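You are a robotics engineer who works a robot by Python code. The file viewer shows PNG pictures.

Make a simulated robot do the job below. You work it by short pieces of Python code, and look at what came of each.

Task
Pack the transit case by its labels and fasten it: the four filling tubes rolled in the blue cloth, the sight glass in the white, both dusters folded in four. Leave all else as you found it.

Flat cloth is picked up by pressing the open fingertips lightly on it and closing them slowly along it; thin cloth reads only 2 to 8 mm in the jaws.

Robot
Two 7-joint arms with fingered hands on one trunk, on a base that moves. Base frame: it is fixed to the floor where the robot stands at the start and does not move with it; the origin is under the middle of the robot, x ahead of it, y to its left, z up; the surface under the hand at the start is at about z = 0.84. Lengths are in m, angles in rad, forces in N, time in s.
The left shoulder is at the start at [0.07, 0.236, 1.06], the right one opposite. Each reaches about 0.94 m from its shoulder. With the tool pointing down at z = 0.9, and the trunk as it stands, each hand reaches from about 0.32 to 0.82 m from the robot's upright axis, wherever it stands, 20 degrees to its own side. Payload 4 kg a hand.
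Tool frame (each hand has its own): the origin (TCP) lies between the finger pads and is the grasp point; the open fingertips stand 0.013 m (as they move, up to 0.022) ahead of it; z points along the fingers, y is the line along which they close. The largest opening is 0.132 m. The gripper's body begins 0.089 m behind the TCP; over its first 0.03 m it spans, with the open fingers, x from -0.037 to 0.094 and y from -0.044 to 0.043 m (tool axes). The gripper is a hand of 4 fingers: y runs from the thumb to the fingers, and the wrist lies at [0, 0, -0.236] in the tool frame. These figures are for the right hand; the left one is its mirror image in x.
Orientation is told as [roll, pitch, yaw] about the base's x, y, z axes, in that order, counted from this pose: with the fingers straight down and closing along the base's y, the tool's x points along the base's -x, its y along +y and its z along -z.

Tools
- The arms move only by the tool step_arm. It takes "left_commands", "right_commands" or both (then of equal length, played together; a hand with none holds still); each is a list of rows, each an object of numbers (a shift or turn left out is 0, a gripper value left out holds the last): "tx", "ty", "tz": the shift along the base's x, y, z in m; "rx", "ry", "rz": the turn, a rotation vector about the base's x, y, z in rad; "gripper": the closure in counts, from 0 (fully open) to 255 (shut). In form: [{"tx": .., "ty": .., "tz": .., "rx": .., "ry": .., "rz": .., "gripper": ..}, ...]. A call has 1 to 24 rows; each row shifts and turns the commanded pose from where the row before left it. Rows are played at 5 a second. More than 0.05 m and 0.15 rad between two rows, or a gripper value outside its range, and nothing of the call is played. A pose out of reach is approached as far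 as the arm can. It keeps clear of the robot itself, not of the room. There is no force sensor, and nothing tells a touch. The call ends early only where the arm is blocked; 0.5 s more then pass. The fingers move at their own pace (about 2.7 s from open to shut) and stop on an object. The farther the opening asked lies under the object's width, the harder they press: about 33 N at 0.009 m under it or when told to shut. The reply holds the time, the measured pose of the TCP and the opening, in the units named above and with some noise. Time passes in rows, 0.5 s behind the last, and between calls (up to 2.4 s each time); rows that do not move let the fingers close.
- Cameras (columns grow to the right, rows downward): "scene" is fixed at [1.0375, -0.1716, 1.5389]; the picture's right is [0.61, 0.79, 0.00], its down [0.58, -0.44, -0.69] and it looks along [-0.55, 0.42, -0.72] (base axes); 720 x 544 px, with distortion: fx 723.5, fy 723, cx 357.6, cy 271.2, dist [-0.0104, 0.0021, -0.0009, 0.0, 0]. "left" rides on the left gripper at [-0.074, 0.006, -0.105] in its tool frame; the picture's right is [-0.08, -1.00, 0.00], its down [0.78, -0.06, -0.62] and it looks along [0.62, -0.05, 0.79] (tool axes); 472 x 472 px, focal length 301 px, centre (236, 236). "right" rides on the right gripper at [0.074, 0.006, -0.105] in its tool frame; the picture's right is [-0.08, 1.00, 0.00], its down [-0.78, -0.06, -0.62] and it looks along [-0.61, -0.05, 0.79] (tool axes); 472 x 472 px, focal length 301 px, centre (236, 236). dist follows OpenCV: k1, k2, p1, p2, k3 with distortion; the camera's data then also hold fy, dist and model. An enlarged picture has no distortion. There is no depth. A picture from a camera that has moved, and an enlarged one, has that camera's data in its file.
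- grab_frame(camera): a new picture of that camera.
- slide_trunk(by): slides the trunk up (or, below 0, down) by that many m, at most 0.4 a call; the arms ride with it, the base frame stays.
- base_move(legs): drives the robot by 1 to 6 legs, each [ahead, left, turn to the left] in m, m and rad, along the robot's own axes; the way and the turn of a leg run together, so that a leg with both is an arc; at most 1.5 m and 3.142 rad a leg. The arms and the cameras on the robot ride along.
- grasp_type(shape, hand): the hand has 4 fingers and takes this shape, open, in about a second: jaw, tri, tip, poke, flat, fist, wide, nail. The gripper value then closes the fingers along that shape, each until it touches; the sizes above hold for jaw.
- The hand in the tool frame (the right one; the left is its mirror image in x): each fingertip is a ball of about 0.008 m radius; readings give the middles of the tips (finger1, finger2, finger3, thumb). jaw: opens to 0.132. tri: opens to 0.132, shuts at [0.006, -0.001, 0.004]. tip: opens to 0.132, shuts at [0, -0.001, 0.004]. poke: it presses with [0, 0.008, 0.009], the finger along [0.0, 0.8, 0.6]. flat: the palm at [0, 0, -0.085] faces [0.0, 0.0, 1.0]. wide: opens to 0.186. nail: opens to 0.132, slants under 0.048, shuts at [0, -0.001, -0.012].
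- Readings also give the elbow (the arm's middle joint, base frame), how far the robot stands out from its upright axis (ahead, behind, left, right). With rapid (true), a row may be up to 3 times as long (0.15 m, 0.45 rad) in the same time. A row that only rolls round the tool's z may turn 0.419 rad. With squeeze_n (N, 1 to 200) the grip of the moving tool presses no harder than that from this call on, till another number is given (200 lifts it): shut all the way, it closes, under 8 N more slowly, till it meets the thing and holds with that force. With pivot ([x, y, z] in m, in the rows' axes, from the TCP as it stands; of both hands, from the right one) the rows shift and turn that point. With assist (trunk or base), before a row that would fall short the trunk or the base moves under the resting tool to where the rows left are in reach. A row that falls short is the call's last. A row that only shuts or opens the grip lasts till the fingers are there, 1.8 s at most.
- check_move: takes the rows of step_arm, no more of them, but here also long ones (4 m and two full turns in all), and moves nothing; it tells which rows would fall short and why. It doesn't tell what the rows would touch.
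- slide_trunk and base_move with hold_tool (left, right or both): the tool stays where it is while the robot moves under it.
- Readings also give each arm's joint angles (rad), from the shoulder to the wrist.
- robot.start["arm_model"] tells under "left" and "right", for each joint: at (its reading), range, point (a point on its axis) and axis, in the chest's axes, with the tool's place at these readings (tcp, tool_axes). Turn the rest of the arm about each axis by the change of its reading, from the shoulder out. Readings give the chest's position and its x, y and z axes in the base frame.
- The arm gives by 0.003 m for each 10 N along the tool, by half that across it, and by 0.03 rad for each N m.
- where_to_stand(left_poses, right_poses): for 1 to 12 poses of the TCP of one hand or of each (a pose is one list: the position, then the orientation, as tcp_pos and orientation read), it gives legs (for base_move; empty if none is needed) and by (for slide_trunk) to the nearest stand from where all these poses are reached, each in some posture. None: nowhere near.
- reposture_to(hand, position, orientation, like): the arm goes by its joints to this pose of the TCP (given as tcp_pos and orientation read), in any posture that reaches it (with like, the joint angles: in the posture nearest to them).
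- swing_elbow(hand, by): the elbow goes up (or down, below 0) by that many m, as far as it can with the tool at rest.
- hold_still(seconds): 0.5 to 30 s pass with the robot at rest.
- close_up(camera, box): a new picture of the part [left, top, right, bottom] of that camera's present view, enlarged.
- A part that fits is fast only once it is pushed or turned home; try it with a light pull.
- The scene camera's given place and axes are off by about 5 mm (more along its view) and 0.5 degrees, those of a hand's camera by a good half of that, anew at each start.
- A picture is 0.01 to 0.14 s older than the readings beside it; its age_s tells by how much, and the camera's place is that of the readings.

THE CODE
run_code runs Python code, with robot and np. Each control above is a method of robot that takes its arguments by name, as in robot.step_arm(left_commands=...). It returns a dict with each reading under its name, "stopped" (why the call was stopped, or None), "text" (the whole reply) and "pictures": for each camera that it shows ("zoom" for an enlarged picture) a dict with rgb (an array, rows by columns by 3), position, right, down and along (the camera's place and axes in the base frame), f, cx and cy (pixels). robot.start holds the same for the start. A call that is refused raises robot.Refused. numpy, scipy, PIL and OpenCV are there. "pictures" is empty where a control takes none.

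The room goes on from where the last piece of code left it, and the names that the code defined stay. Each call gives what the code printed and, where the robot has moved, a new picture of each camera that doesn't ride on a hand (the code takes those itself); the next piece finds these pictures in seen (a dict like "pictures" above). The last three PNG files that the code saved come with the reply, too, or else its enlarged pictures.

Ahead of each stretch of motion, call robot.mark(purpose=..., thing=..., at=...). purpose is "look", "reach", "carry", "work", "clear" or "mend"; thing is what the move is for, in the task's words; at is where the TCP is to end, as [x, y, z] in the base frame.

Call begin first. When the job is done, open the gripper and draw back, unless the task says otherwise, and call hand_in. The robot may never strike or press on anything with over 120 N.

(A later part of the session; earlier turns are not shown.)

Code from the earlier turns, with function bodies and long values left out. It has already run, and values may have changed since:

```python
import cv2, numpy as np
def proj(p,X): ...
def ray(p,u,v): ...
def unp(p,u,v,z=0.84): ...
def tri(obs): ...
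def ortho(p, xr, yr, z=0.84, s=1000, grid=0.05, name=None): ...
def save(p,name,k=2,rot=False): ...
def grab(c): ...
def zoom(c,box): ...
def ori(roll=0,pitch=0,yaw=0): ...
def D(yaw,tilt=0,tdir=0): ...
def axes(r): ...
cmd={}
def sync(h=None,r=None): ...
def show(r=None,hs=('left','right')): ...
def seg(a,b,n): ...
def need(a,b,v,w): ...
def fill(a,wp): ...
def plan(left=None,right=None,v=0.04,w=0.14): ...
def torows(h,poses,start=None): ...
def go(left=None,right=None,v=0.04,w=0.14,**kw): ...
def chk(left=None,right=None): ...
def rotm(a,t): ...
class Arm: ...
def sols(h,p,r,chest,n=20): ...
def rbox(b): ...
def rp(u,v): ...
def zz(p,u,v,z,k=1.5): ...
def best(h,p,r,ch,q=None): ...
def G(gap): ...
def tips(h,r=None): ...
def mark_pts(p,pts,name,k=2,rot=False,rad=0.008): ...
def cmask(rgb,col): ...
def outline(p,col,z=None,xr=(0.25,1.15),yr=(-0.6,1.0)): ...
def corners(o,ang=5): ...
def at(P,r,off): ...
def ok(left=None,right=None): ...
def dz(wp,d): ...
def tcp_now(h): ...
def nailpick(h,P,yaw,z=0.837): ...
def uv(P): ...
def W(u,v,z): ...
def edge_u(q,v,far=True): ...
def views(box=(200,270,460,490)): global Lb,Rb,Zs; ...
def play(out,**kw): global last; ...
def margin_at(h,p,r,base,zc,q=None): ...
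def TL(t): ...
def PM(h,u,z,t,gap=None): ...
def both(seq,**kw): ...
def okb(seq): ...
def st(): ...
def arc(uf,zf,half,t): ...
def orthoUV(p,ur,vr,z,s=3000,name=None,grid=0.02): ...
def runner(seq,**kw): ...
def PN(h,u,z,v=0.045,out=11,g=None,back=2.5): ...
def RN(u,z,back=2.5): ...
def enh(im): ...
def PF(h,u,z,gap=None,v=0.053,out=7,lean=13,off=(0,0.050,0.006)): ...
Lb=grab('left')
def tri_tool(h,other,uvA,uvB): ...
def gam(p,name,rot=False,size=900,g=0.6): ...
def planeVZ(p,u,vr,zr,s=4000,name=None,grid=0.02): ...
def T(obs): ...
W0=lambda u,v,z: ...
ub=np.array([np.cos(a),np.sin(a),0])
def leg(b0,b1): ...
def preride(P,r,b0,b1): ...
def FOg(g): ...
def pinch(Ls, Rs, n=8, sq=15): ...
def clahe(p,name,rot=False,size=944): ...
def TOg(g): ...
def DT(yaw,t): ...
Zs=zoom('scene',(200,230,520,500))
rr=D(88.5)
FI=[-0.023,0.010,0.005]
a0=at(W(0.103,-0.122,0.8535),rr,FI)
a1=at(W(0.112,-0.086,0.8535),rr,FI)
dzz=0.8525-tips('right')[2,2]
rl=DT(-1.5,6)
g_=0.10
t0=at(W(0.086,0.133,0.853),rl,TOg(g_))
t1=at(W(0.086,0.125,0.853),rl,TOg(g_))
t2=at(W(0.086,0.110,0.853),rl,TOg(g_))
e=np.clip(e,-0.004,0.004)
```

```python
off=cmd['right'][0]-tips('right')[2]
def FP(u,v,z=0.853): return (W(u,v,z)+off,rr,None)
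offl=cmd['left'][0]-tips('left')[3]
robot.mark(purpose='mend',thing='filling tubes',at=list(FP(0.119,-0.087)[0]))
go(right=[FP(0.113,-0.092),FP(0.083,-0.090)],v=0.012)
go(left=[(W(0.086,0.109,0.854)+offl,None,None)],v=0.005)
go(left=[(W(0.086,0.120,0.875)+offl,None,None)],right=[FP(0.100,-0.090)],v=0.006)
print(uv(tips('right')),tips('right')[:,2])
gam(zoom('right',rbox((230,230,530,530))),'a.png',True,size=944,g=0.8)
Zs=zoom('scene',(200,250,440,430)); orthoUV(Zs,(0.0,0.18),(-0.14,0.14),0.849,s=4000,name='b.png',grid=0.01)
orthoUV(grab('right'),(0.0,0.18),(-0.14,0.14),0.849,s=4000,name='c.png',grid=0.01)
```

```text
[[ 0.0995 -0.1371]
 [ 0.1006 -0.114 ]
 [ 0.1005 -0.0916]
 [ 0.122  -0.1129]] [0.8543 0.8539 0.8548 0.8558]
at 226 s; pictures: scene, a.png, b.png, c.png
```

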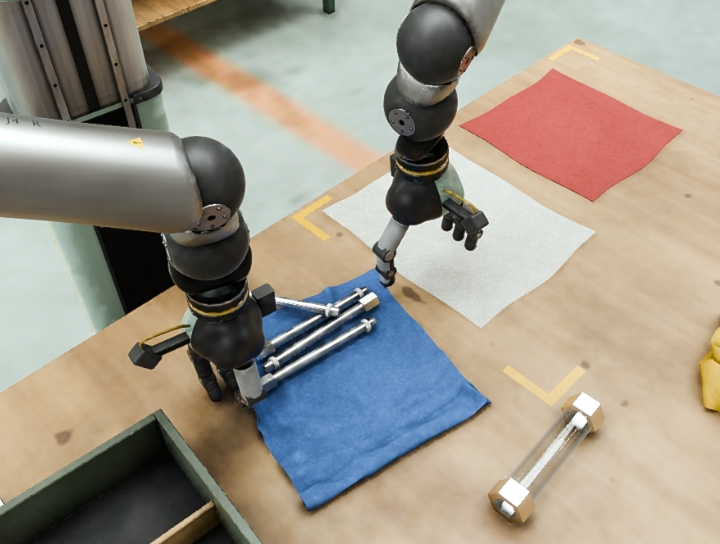

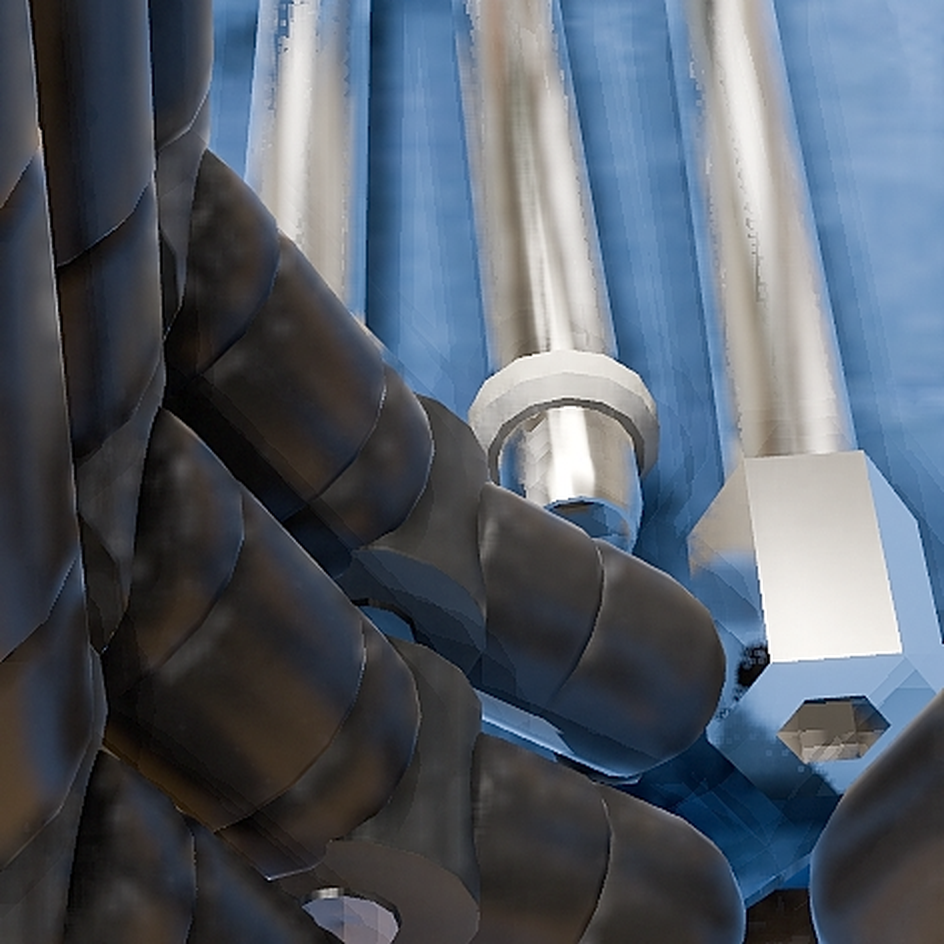

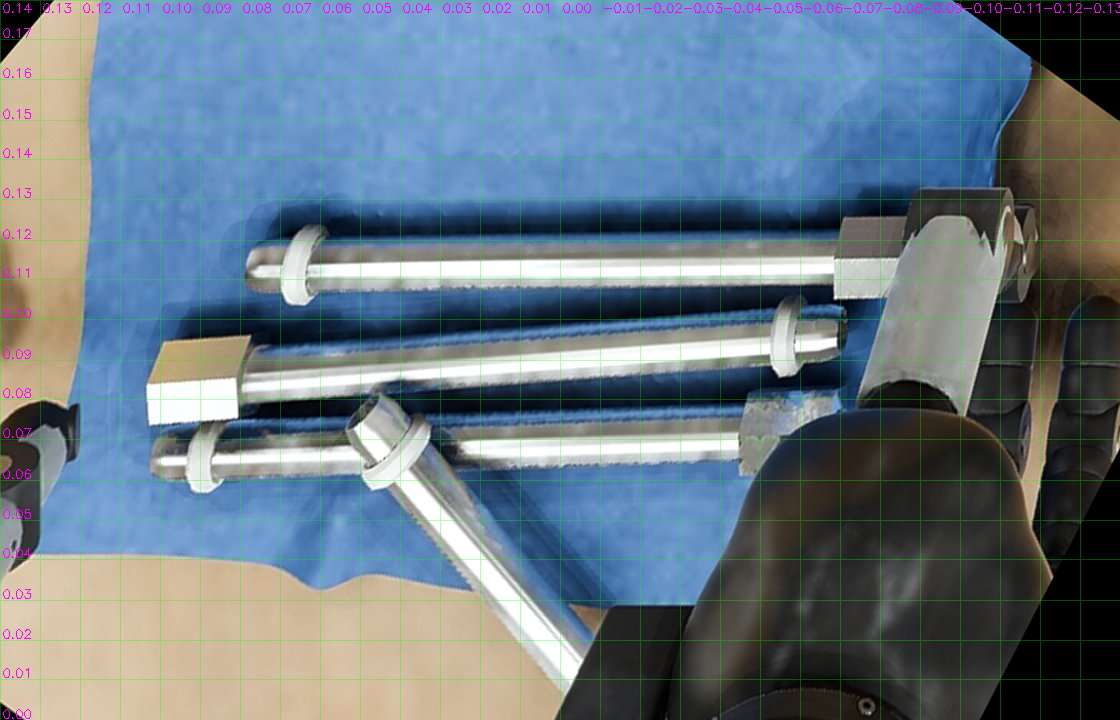

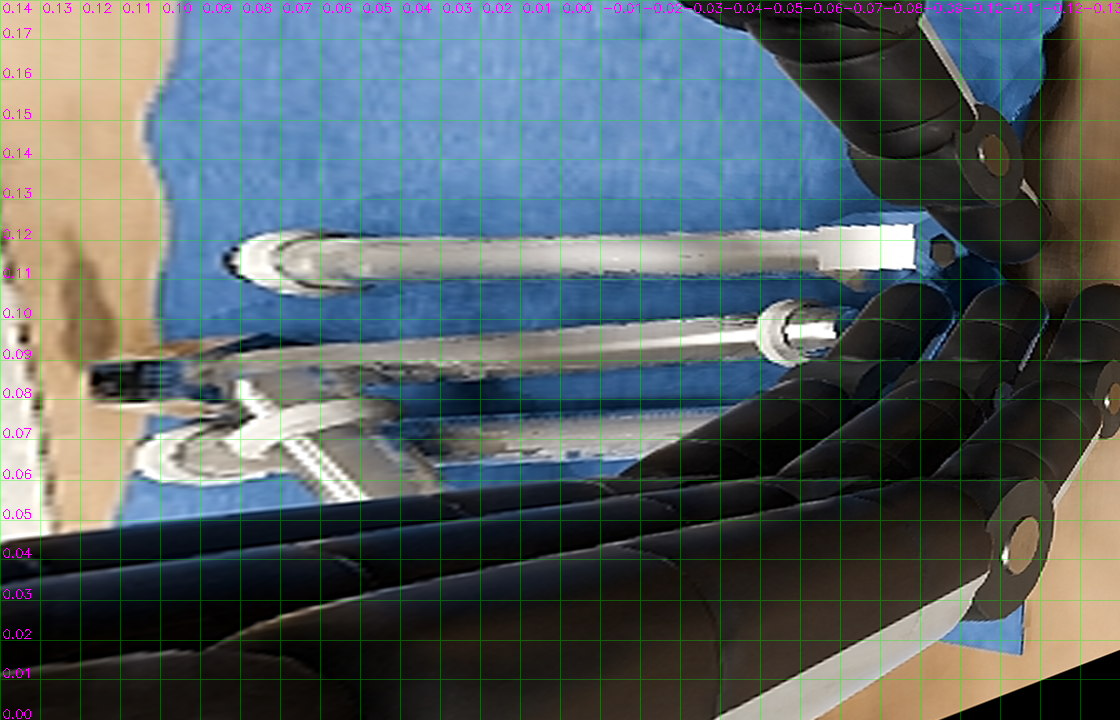

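```python
robot.mark(purpose='mend',thing='filling tubes',at=list(FP(0.120,-0.084)[0]))
go(right=[FP(0.107,-0.090,0.852),FP(0.104,-0.107,0.853),FP(0.120,-0.107,0.853),FP(0.121,-0.083,0.852),FP(0.119,-0.095,0.88)],v=[0.005,0.01,0.01,0.006,0.015])
print(uv(tips('right')),tips('right')[:,2])
Zs=zoom('scene',(190,250,440,430)); orthoUV(Zs,(-0.08,0.18),(-0.14,0.14),0.849,s=4000,name='b.png',grid=0.01)
Lb=grab('left'); Rb=grab('right'); save(Lb,'l.png',rot=True); save(Rb,'r.png',rot=True)
```

```text
[[ 0.1178 -0.1415]
 [ 0.1189 -0.1184]
 [ 0.1187 -0.096 ]
 [ 0.1403 -0.1173]] [0.8834 0.8831 0.884  0.885 ]
at 230 s; pictures: scene, b.png, l.png, r.png
```

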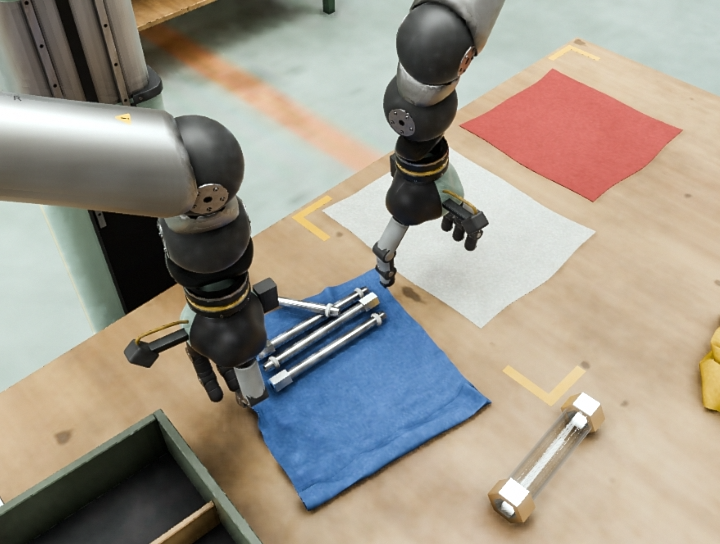

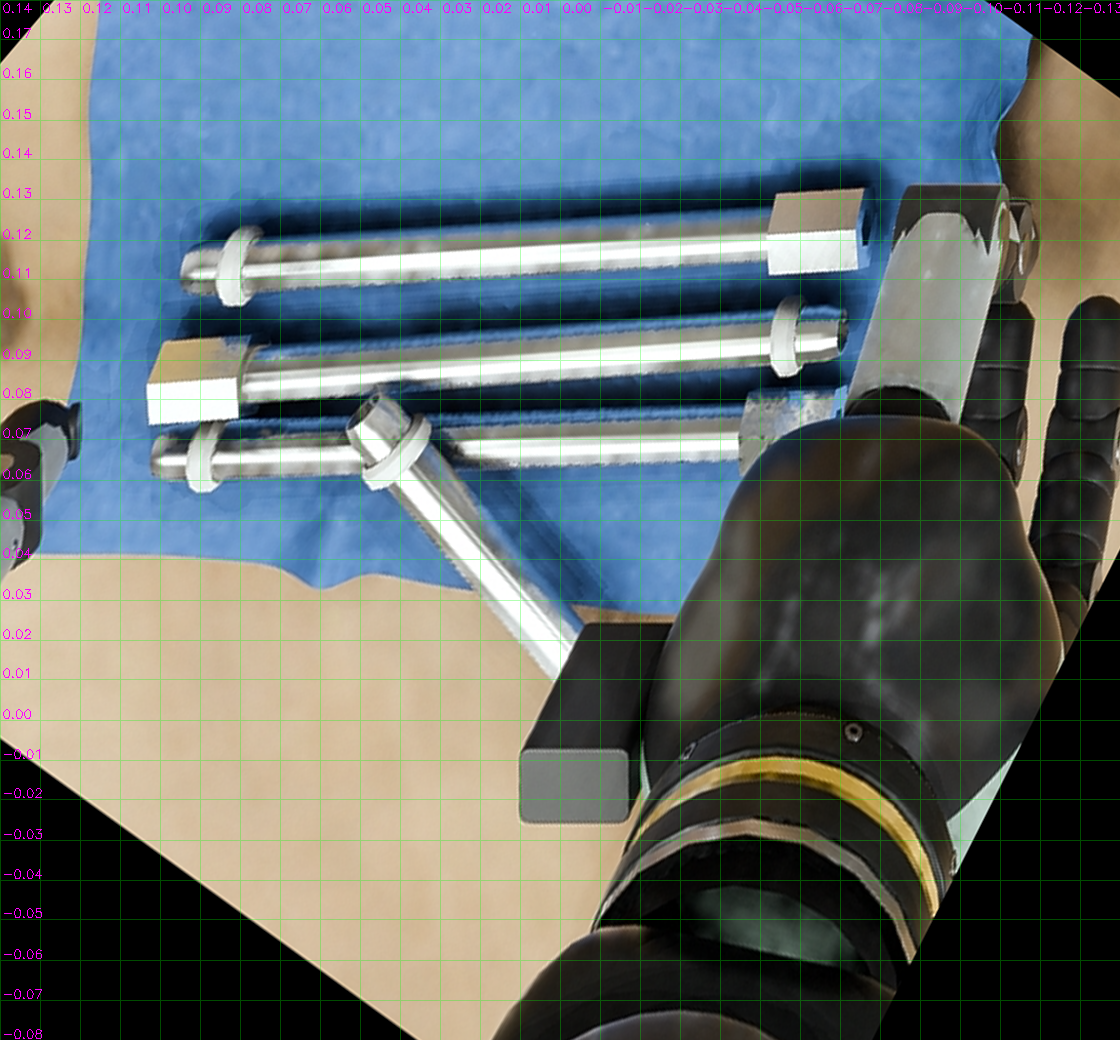

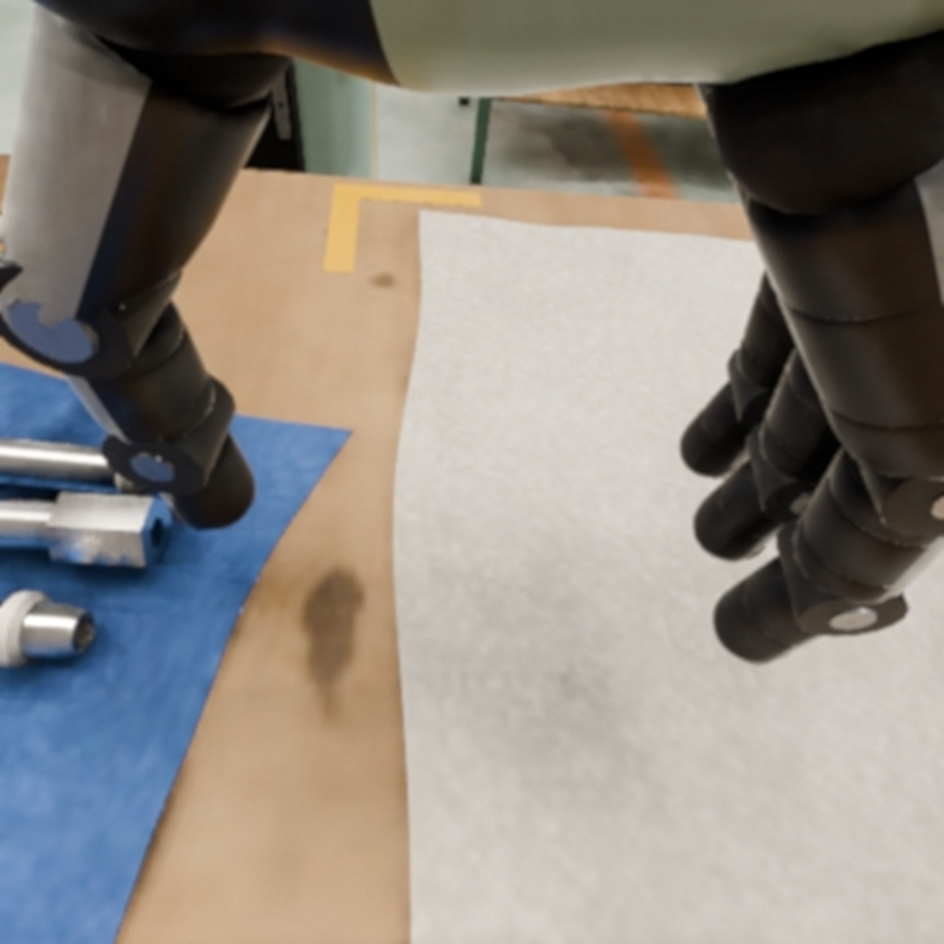

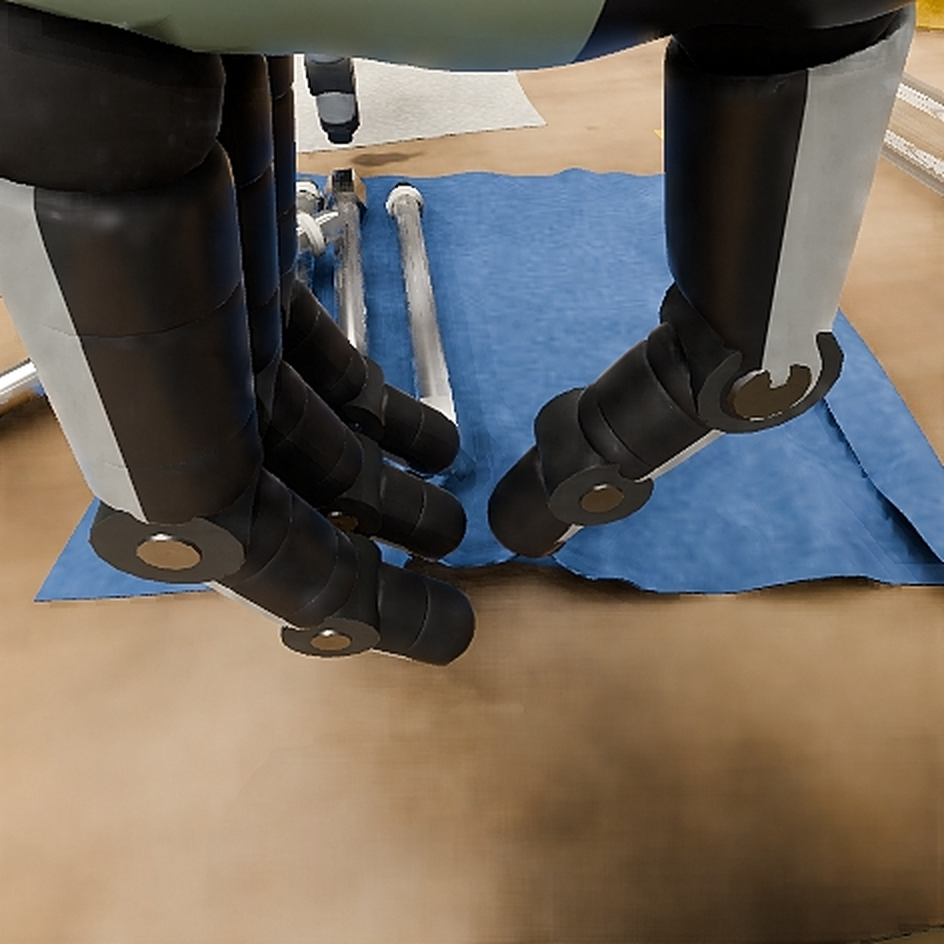

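```python
Pt=W(0.0056,-0.016,0.854); yt=33.4
rt=D(yt,6,yt)   # lean so that the tool's x follows the tube's slope
print(axes(rt)[:,0])
ph=at(Pt,rt,[0,-0.0023,-0.010])
wl=[(W(0.045,0.14,0.905),D(-6),G(0.027))]; wr=[(ph+[0,0,0.045],rt,G(0.024))]
print(ok(wl,wr))
robot.mark(purpose='reach',thing='filling tube',at=list(ph))
go(right=[(cmd['right'][0]+[-0.02,0,0.02],None,None)],v=0.03)
last=robot.grasp_type(shape='nail',hand='right'); cmd['right'][2]=0
go(left=wl,right=wr,v=0.015,w=0.1,squeeze_n=20)
show(); print(uv(tips('right')),tips('right')[:,2])
Rb=grab('right'); Lb=grab('left'); save(Rb,'r.png',rot=True); save(Lb,'l.png',rot=True)
orthoUV(Rb,(-0.08,0.12),(-0.12,0.12),0.854,s=4000,name='a.png',grid=0.01)
```

```text
[-0.8303 -0.5475 -0.1045]
True
t 233.9 stopped None
  left [0.5293 0.2594 0.9034] [ 0.2  0.  -5.9] gap 0.0258 err [ 0.001   0.0018 -0.0016] q [1.569, 0.66, -2.142, 2.087, -1.063, -0.278, -1.89]
  right [0.4859 0.1047 0.8877] [-0.1 -5.8 33.5] gap 0.0292 err [ 0.0014 -0.0005 -0.0014] q [1.337, 0.101, -1.929, 1.911, -1.25, -0.442, 1.208]
[[-0.0702  0.0539]
 [-0.0058  0.0028]
 [-0.0338  0.0825]
 [ 0.0202 -0.0359]] [0.8952 0.8988 0.9019 0.9011]
at 234 s; pictures: scene, r.png, l.png, a.png
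```

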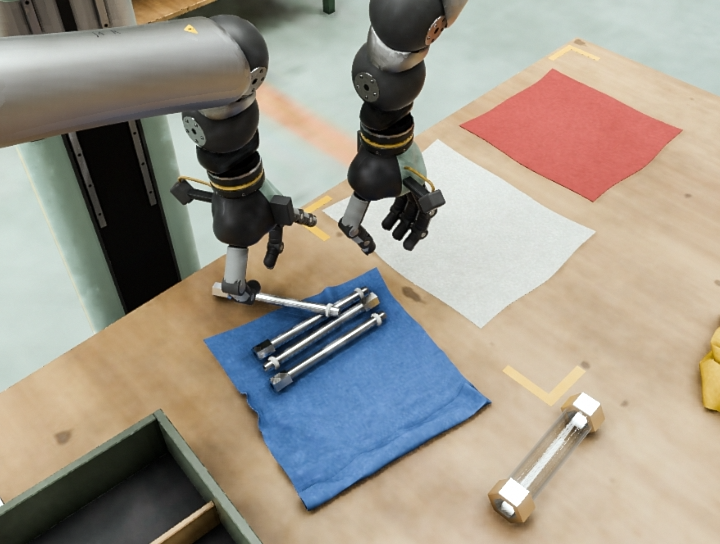

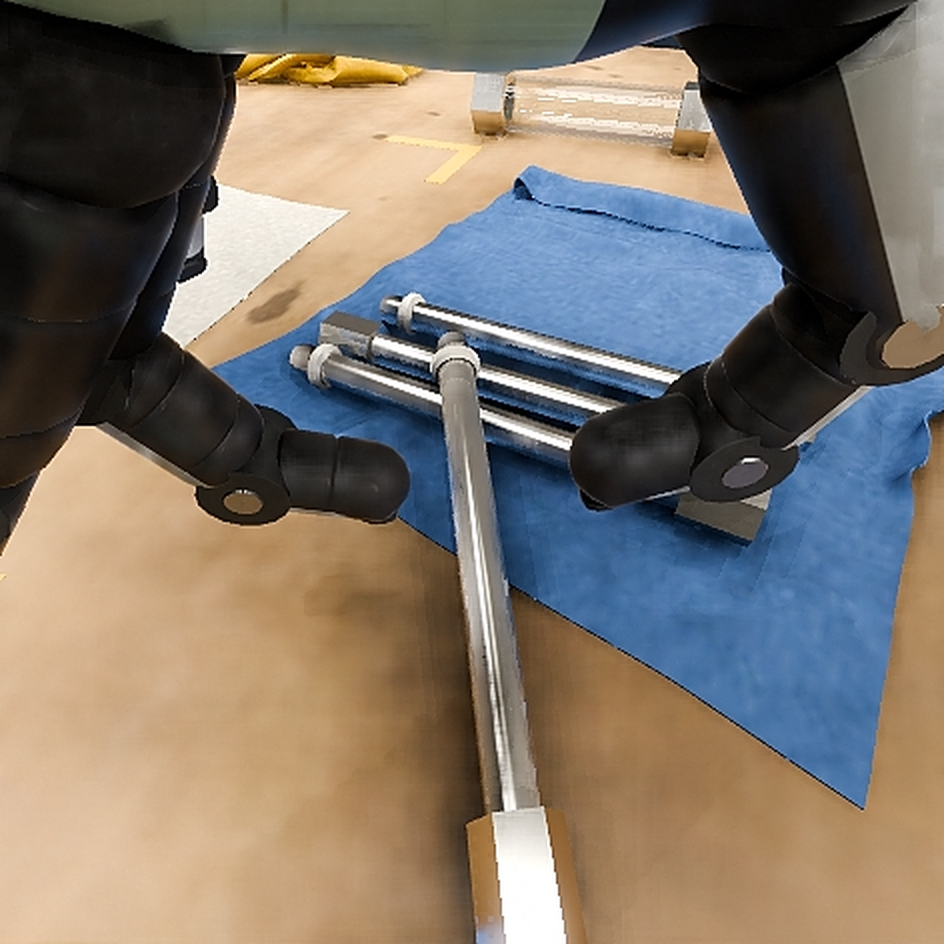

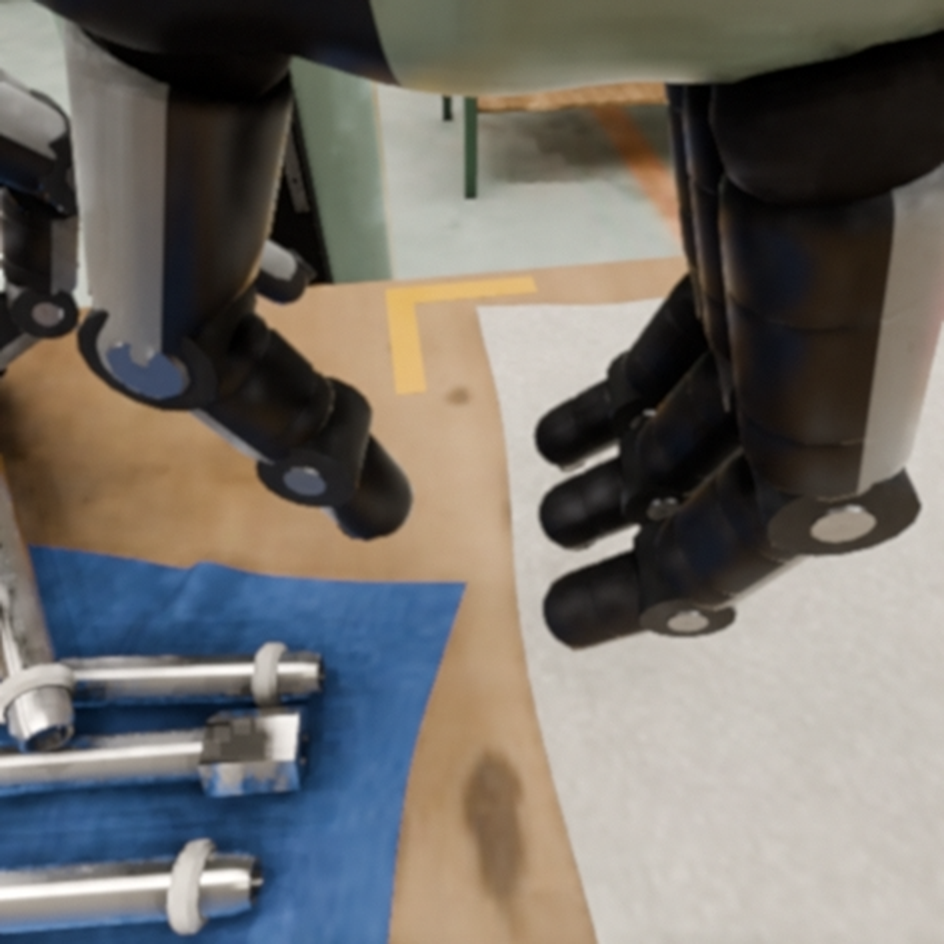

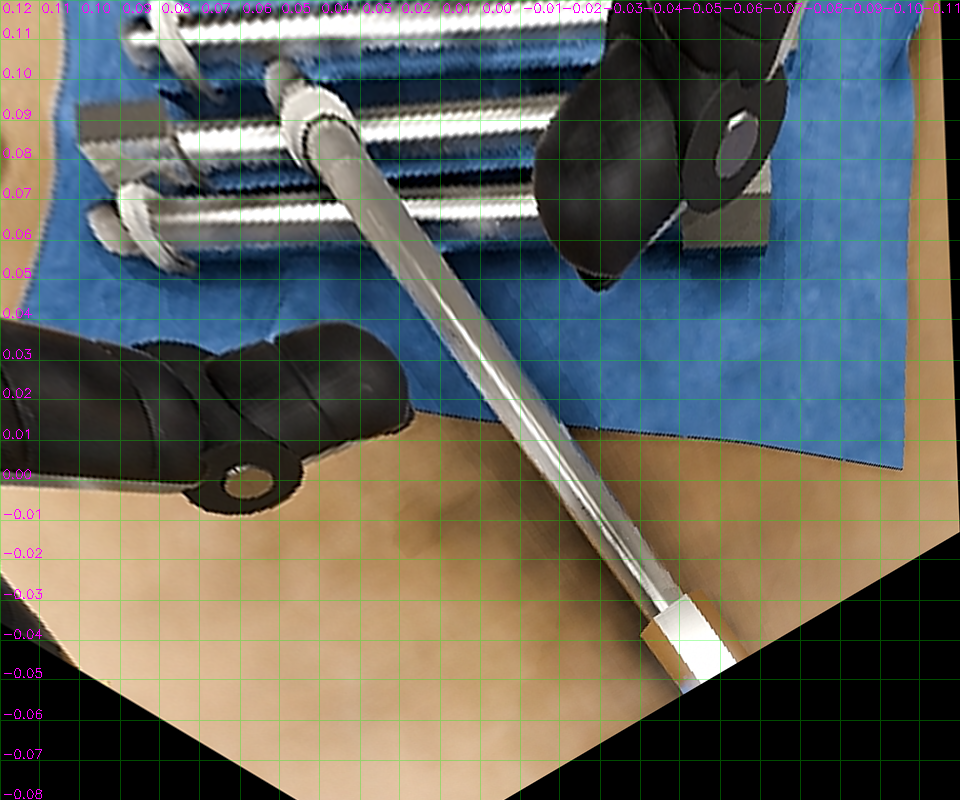

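```python
ph2=ph+[-0.001,0,0.0005]
robot.mark(purpose='reach',thing='filling tube',at=list(ph2))
go(right=[(ph2+[0,0,0.013],rt,None),(ph2,rt,None)],v=[0.02,0.007]); show(hs=['right']); print(uv(tips('right')),tips('right')[:,2])
go(right=[(None,None,255)],squeeze_n=5); show(hs=['right']); print(uv(tips('right')),tips('right')[:,2])
robot.mark(purpose='carry',thing='filling tube',at=list(W(0.18,-0.005,0.85)))
go(right=[(ph2+[0,0,0.032],None,None)],v=0.008); show(hs=['right'])
views((170,230,500,520))
```

```text
t 235.2 stopped None
  right [0.4866 0.1057 0.8413] [ 0.1 -6.1 33.5] gap 0.0237 err [ 0.0031  0.0005 -0.0033] q [1.255, 0.099, -1.986, 1.812, -1.154, -0.506, 1.098]
[[-0.0691  0.0541]
 [-0.0051  0.0038]
 [-0.0335  0.0825]
 [ 0.019  -0.0318]] [0.8476 0.8524 0.8551 0.8544]
t 236.8 stopped None
  right [0.4862 0.1077 0.8417] [ 0.2 -6.  33.4] gap 0.0086 err [ 0.0027  0.0025 -0.0029] q [1.257, 0.101, -1.984, 1.813, -1.15, -0.504, 1.096]
[[-0.066   0.0539]
 [ 0.0003 -0.003 ]
 [-0.0263  0.0763]
 [ 0.016  -0.0249]] [0.8463 0.8524 0.8482 0.8539]
t 238.1 stopped None
  right [0.4846 0.1055 0.8751] [ 0.1 -6.  33.5] gap 0.0085 err [ 0.0011  0.0003 -0.0015] q [1.304, 0.106, -1.939, 1.888, -1.229, -0.475, 1.176]
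at 238 s; pictures: scene, r.png, l.png, z.png
```

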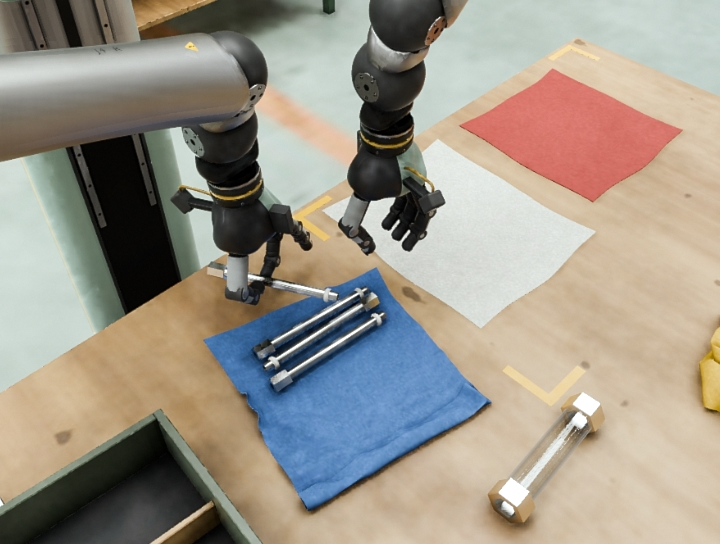

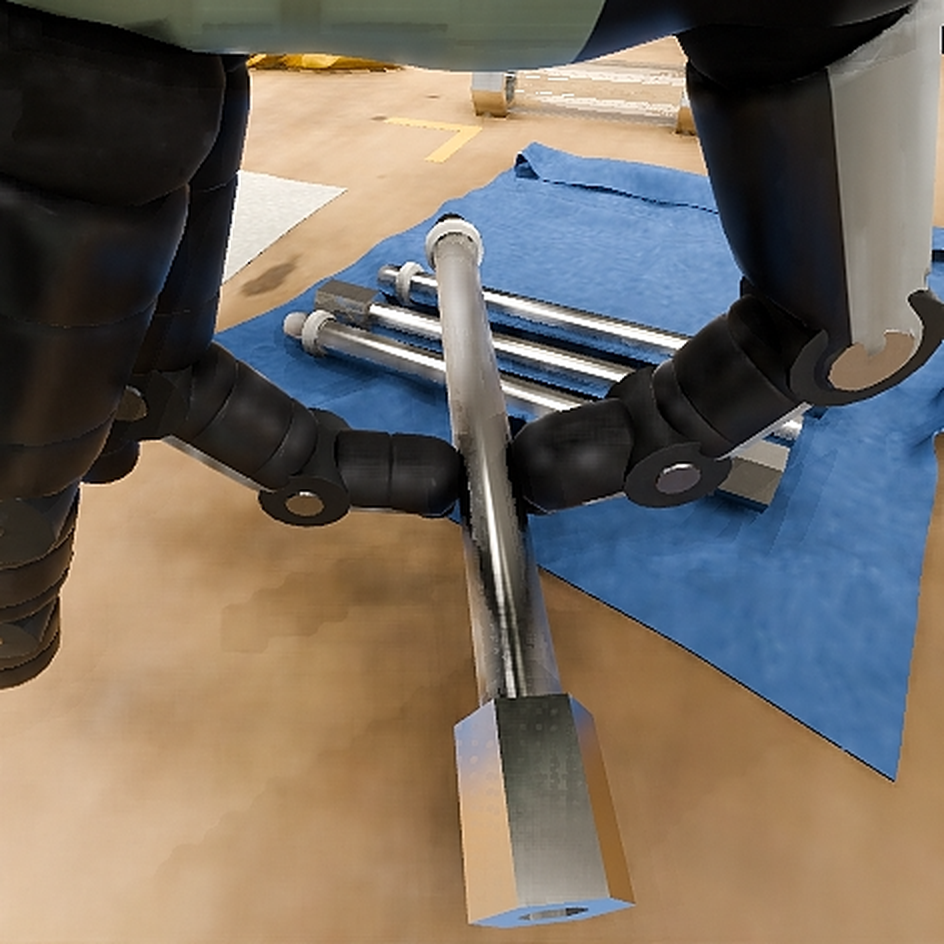

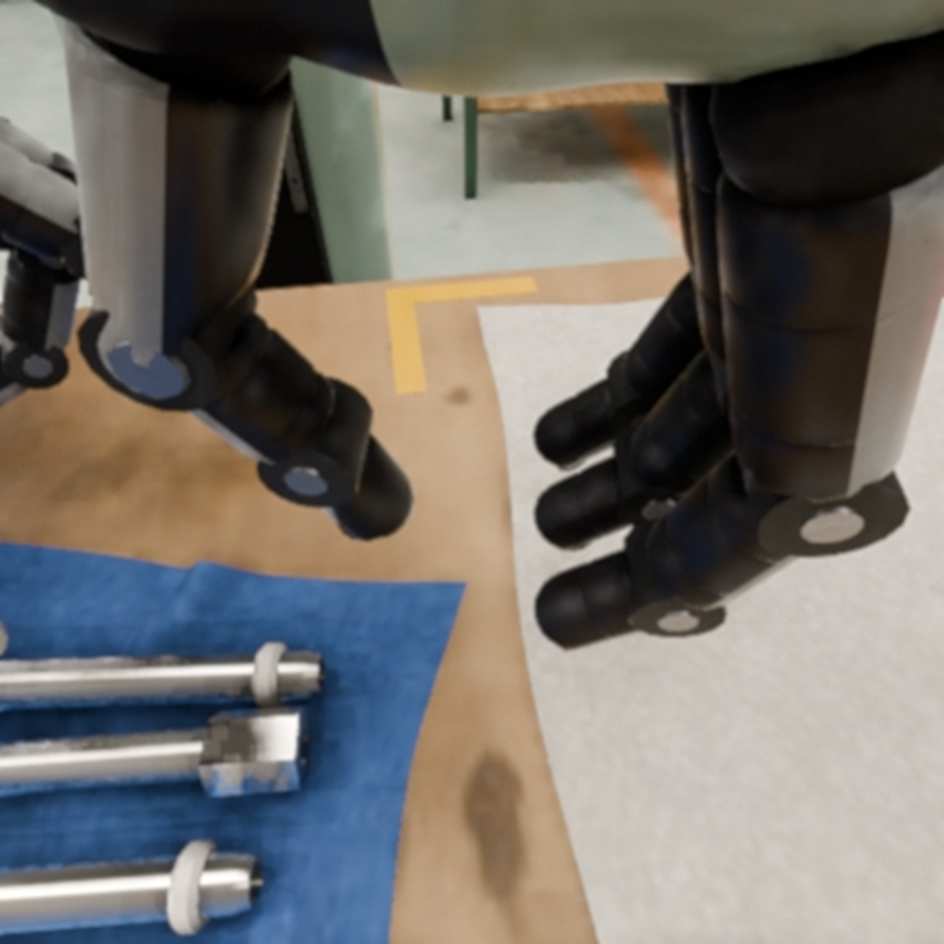

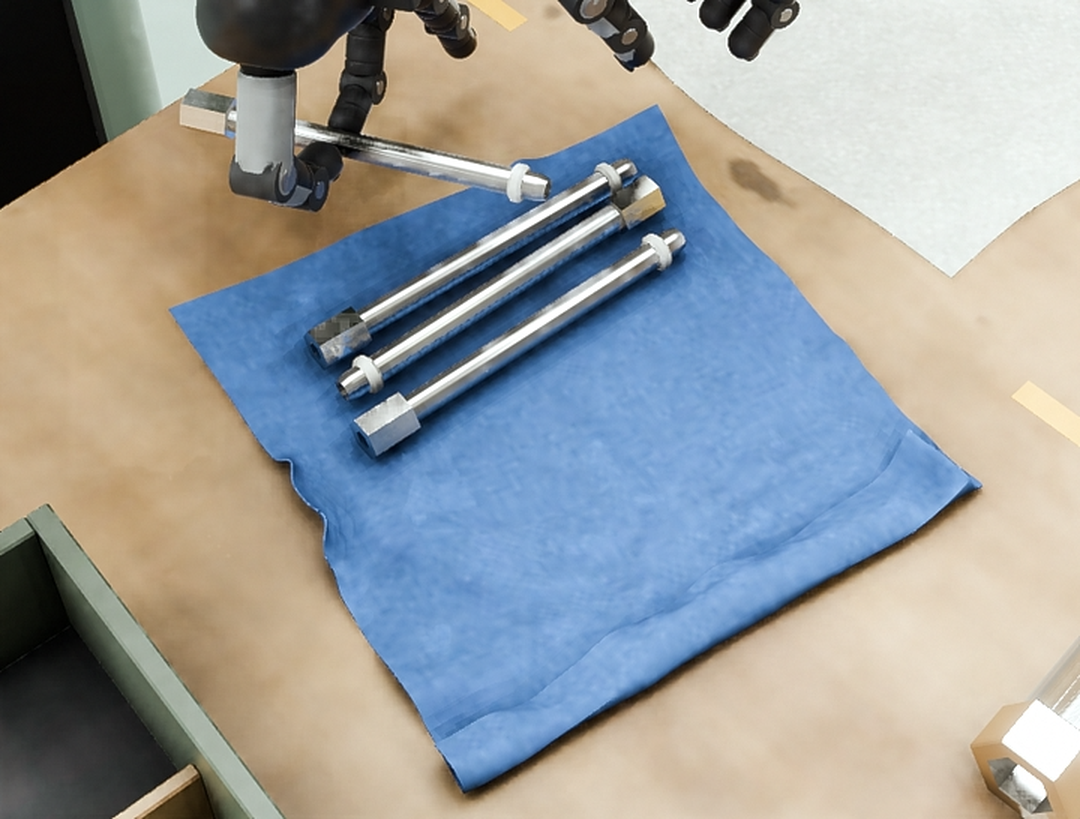

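```python
print(last['right_fingertips'])
rp_=DT(84,10); OFF=[0,-0.0023,-0.012]
pp=at(W(0.172,-0.010,0.8605),rp_,OFF)
A=axes(rp_); print(pp,[(pp+A@np.array(t)).round(4) for t in last['right_fingertips']],(pp+A@np.array([0,-0.04,-0.004]))[2])
wr=[(W(0.07,-0.02,0.892),DT(55,3),None),(pp+[0,0,0.03],rp_,None),(pp,rp_,None)]
print(ok(None,wr))
robot.mark(purpose='carry',thing='filling tube',at=list(pp))
go(right=wr,v=[0.025,0.025,0.009],w=0.11); show(hs=['right']); print(uv(tips('right')),tips('right')[:,2])
views((170,230,500,520))
```

```text
[[0.0234, 0.0858, -0.0003], [-0.0003, 0.0103, -0.0107], [-0.0226, 0.0823, 0.0007], [-0.0008, -0.0167, -0.0122]]
[0.647  0.1048 0.8491] [array([0.5606, 0.0903, 0.8643]), array([0.6388, 0.1059, 0.8614]), array([0.5687, 0.1357, 0.8627]), array([0.6656, 0.1036, 0.8582])] 0.8460750016778591
True
t 241.9 stopped None
  right [0.6477 0.1049 0.8474] [10.3  0.1 84. ] gap 0.0085 err [ 0.0007  0.0001 -0.0017] q [1.386, -0.098, -2.096, 1.004, -1.094, 0.271, -0.291]
[[ 0.0856 -0.0263]
 [ 0.1602 -0.0085]
 [ 0.0883  0.02  ]
 [ 0.187  -0.0102]] [0.8618 0.8598 0.8612 0.8564]
at 242 s; pictures: scene, r.png, l.png, z.png
```

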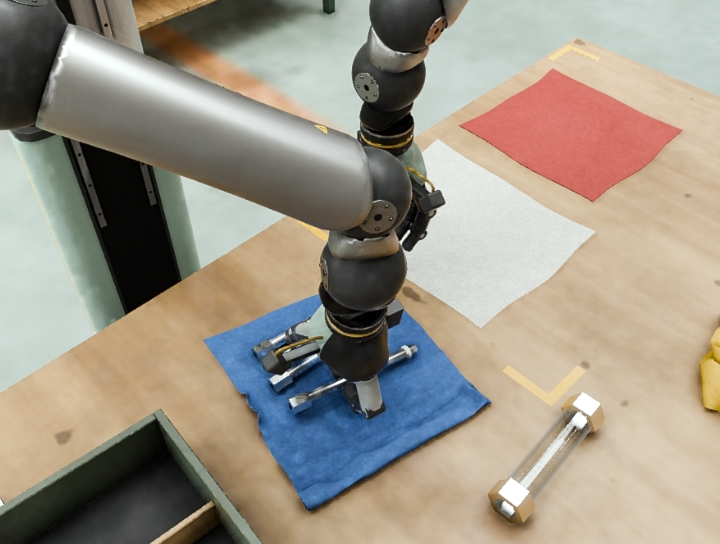

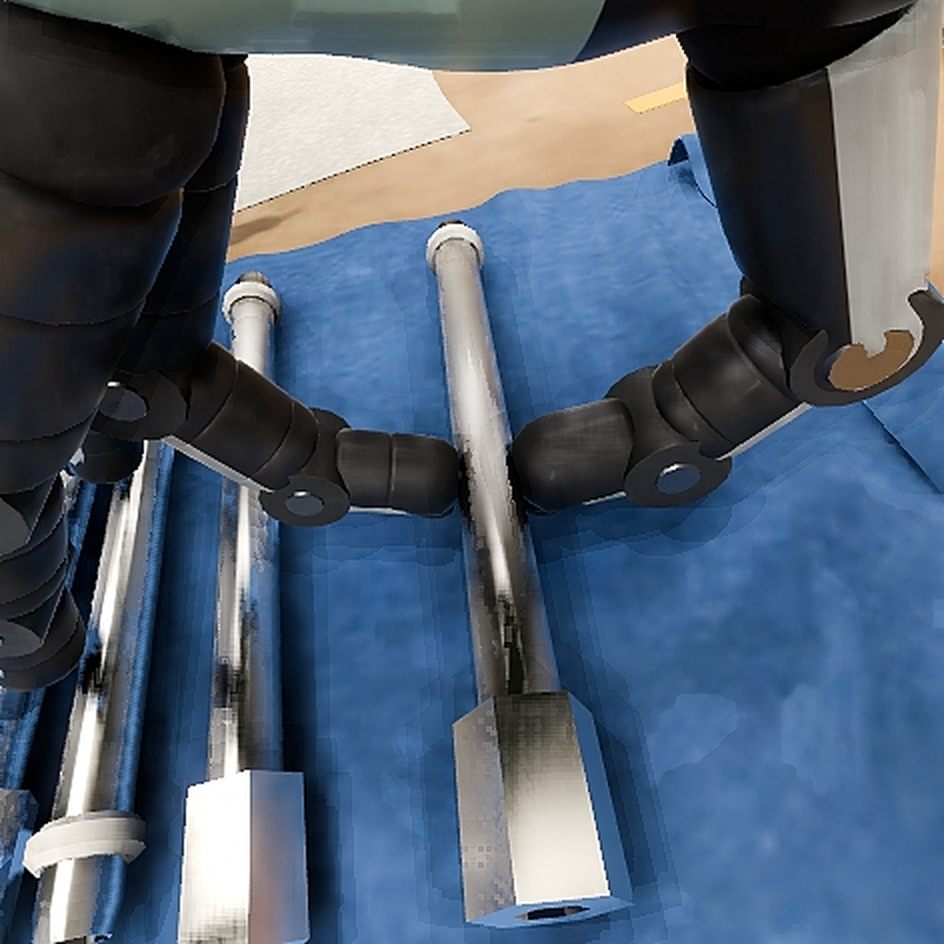

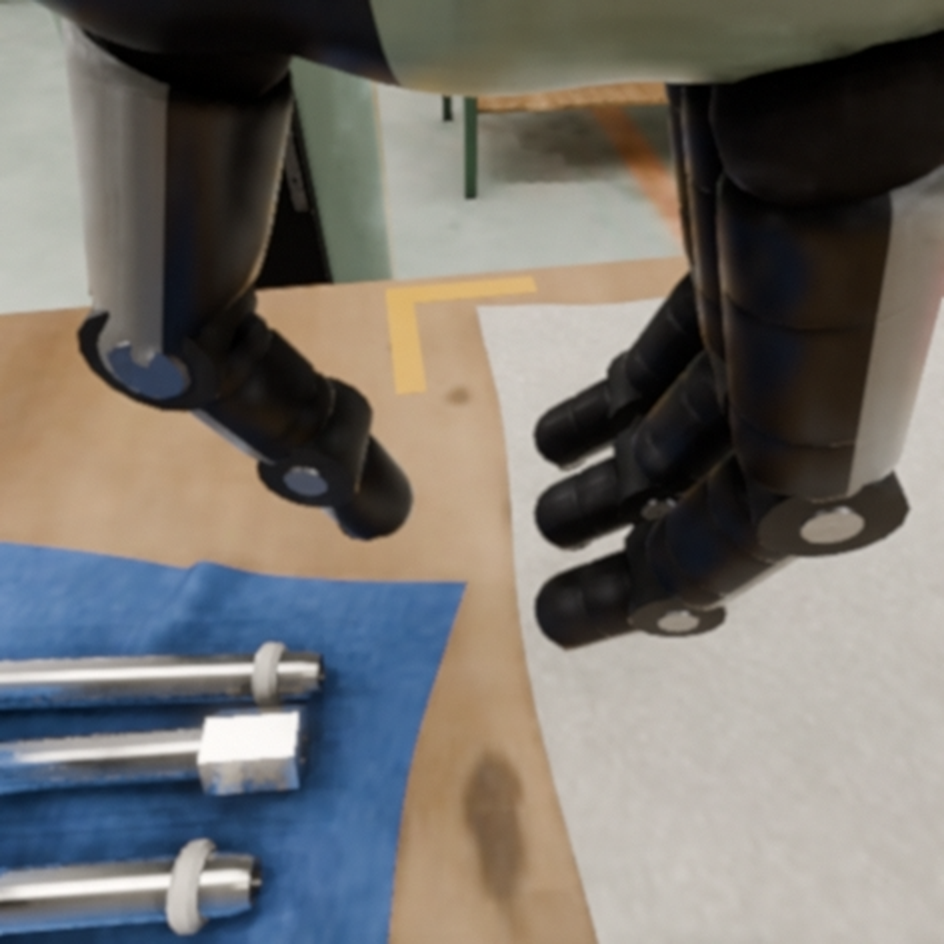

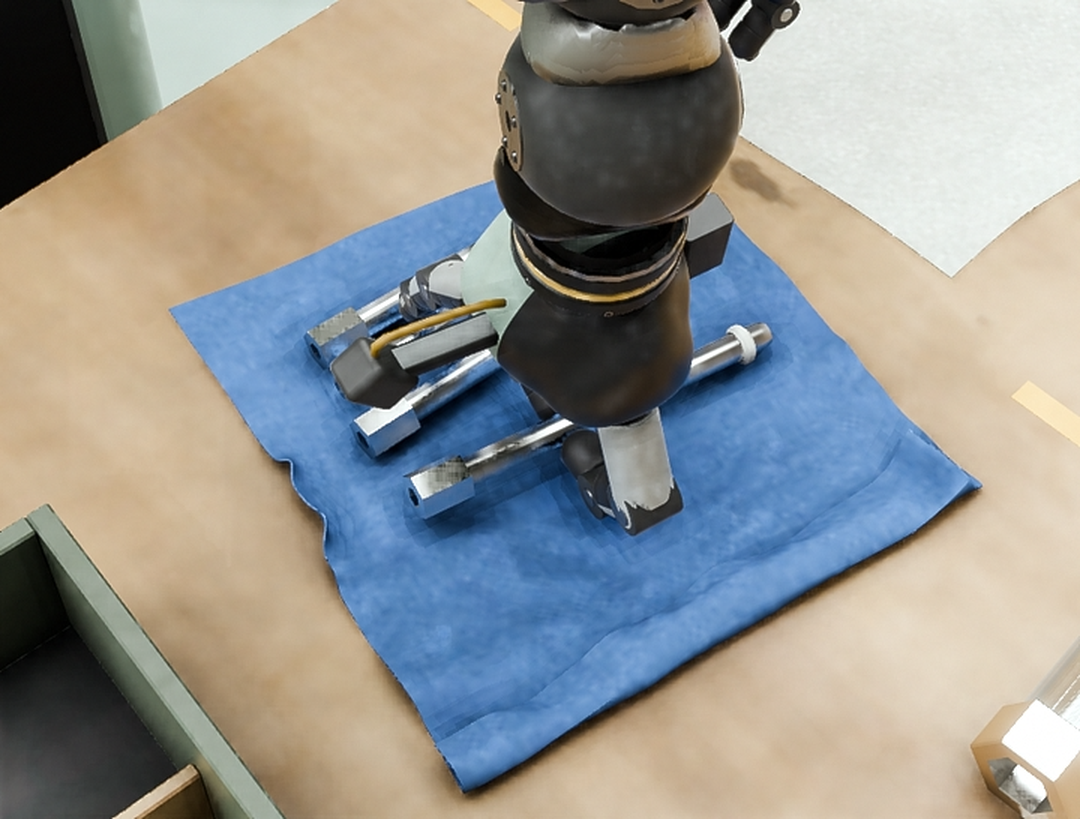

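```python
robot.mark(purpose='clear',thing='filling tube',at=list(pp+[0,0,0.05]))
go(right=[(pp+[0,0,0.001],None,G(0.022))],squeeze_n=10); show(hs=['right'])
go(right=[(pp+[0,0,0.02],None,None),(W(0.14,-0.04,0.915),D(100),None)],v=[0.01,0.03])
last=robot.grasp_type(shape='jaw',hand='right'); cmd['right'][2]=0
hR=W(0.02,-0.095,0.90)
robot.mark(purpose='reach',thing='blue cloth',at=list(hR))
go(right=[(hR,D(174),G(0.027))],v=0.02,w=0.145,squeeze_n=20)
show(); views((170,230,500,520))
orthoUV(Lb,(0.0,0.12),(0.02,0.2),0.84,s=5000,name='a.png',grid=0.01)
orthoUV(Rb,(-0.02,0.10),(-0.16,0.02),0.84,s=5000,name='b.png',grid=0.01)
save(Zs,'z.png',1.5)
```

```text
t 242.6 stopped None
  right [0.6481 0.1056 0.8467] [10.1  0.1 84.1] gap 0.0098 err [ 0.0011  0.0008 -0.0034] q [1.386, -0.098, -2.096, 1.005, -1.094, 0.269, -0.291]
t 247.4 stopped None
  left [0.5292 0.2593 0.9034] [ 0.2  0.  -5.9] gap 0.027 err [ 0.0009  0.0017 -0.0016] q [1.567, 0.66, -2.143, 2.086, -1.061, -0.279, -1.892]
  right [0.4975 0.0217 0.8966] [  0.4  -0.2 174.1] gap 0.0302 err [ 0.0003 -0.0016 -0.0034] q [1.607, 0.192, -2.201, 2.021, -0.99, -0.223, -1.283]
at 247 s; pictures: scene, a.png, b.png, z.png
```

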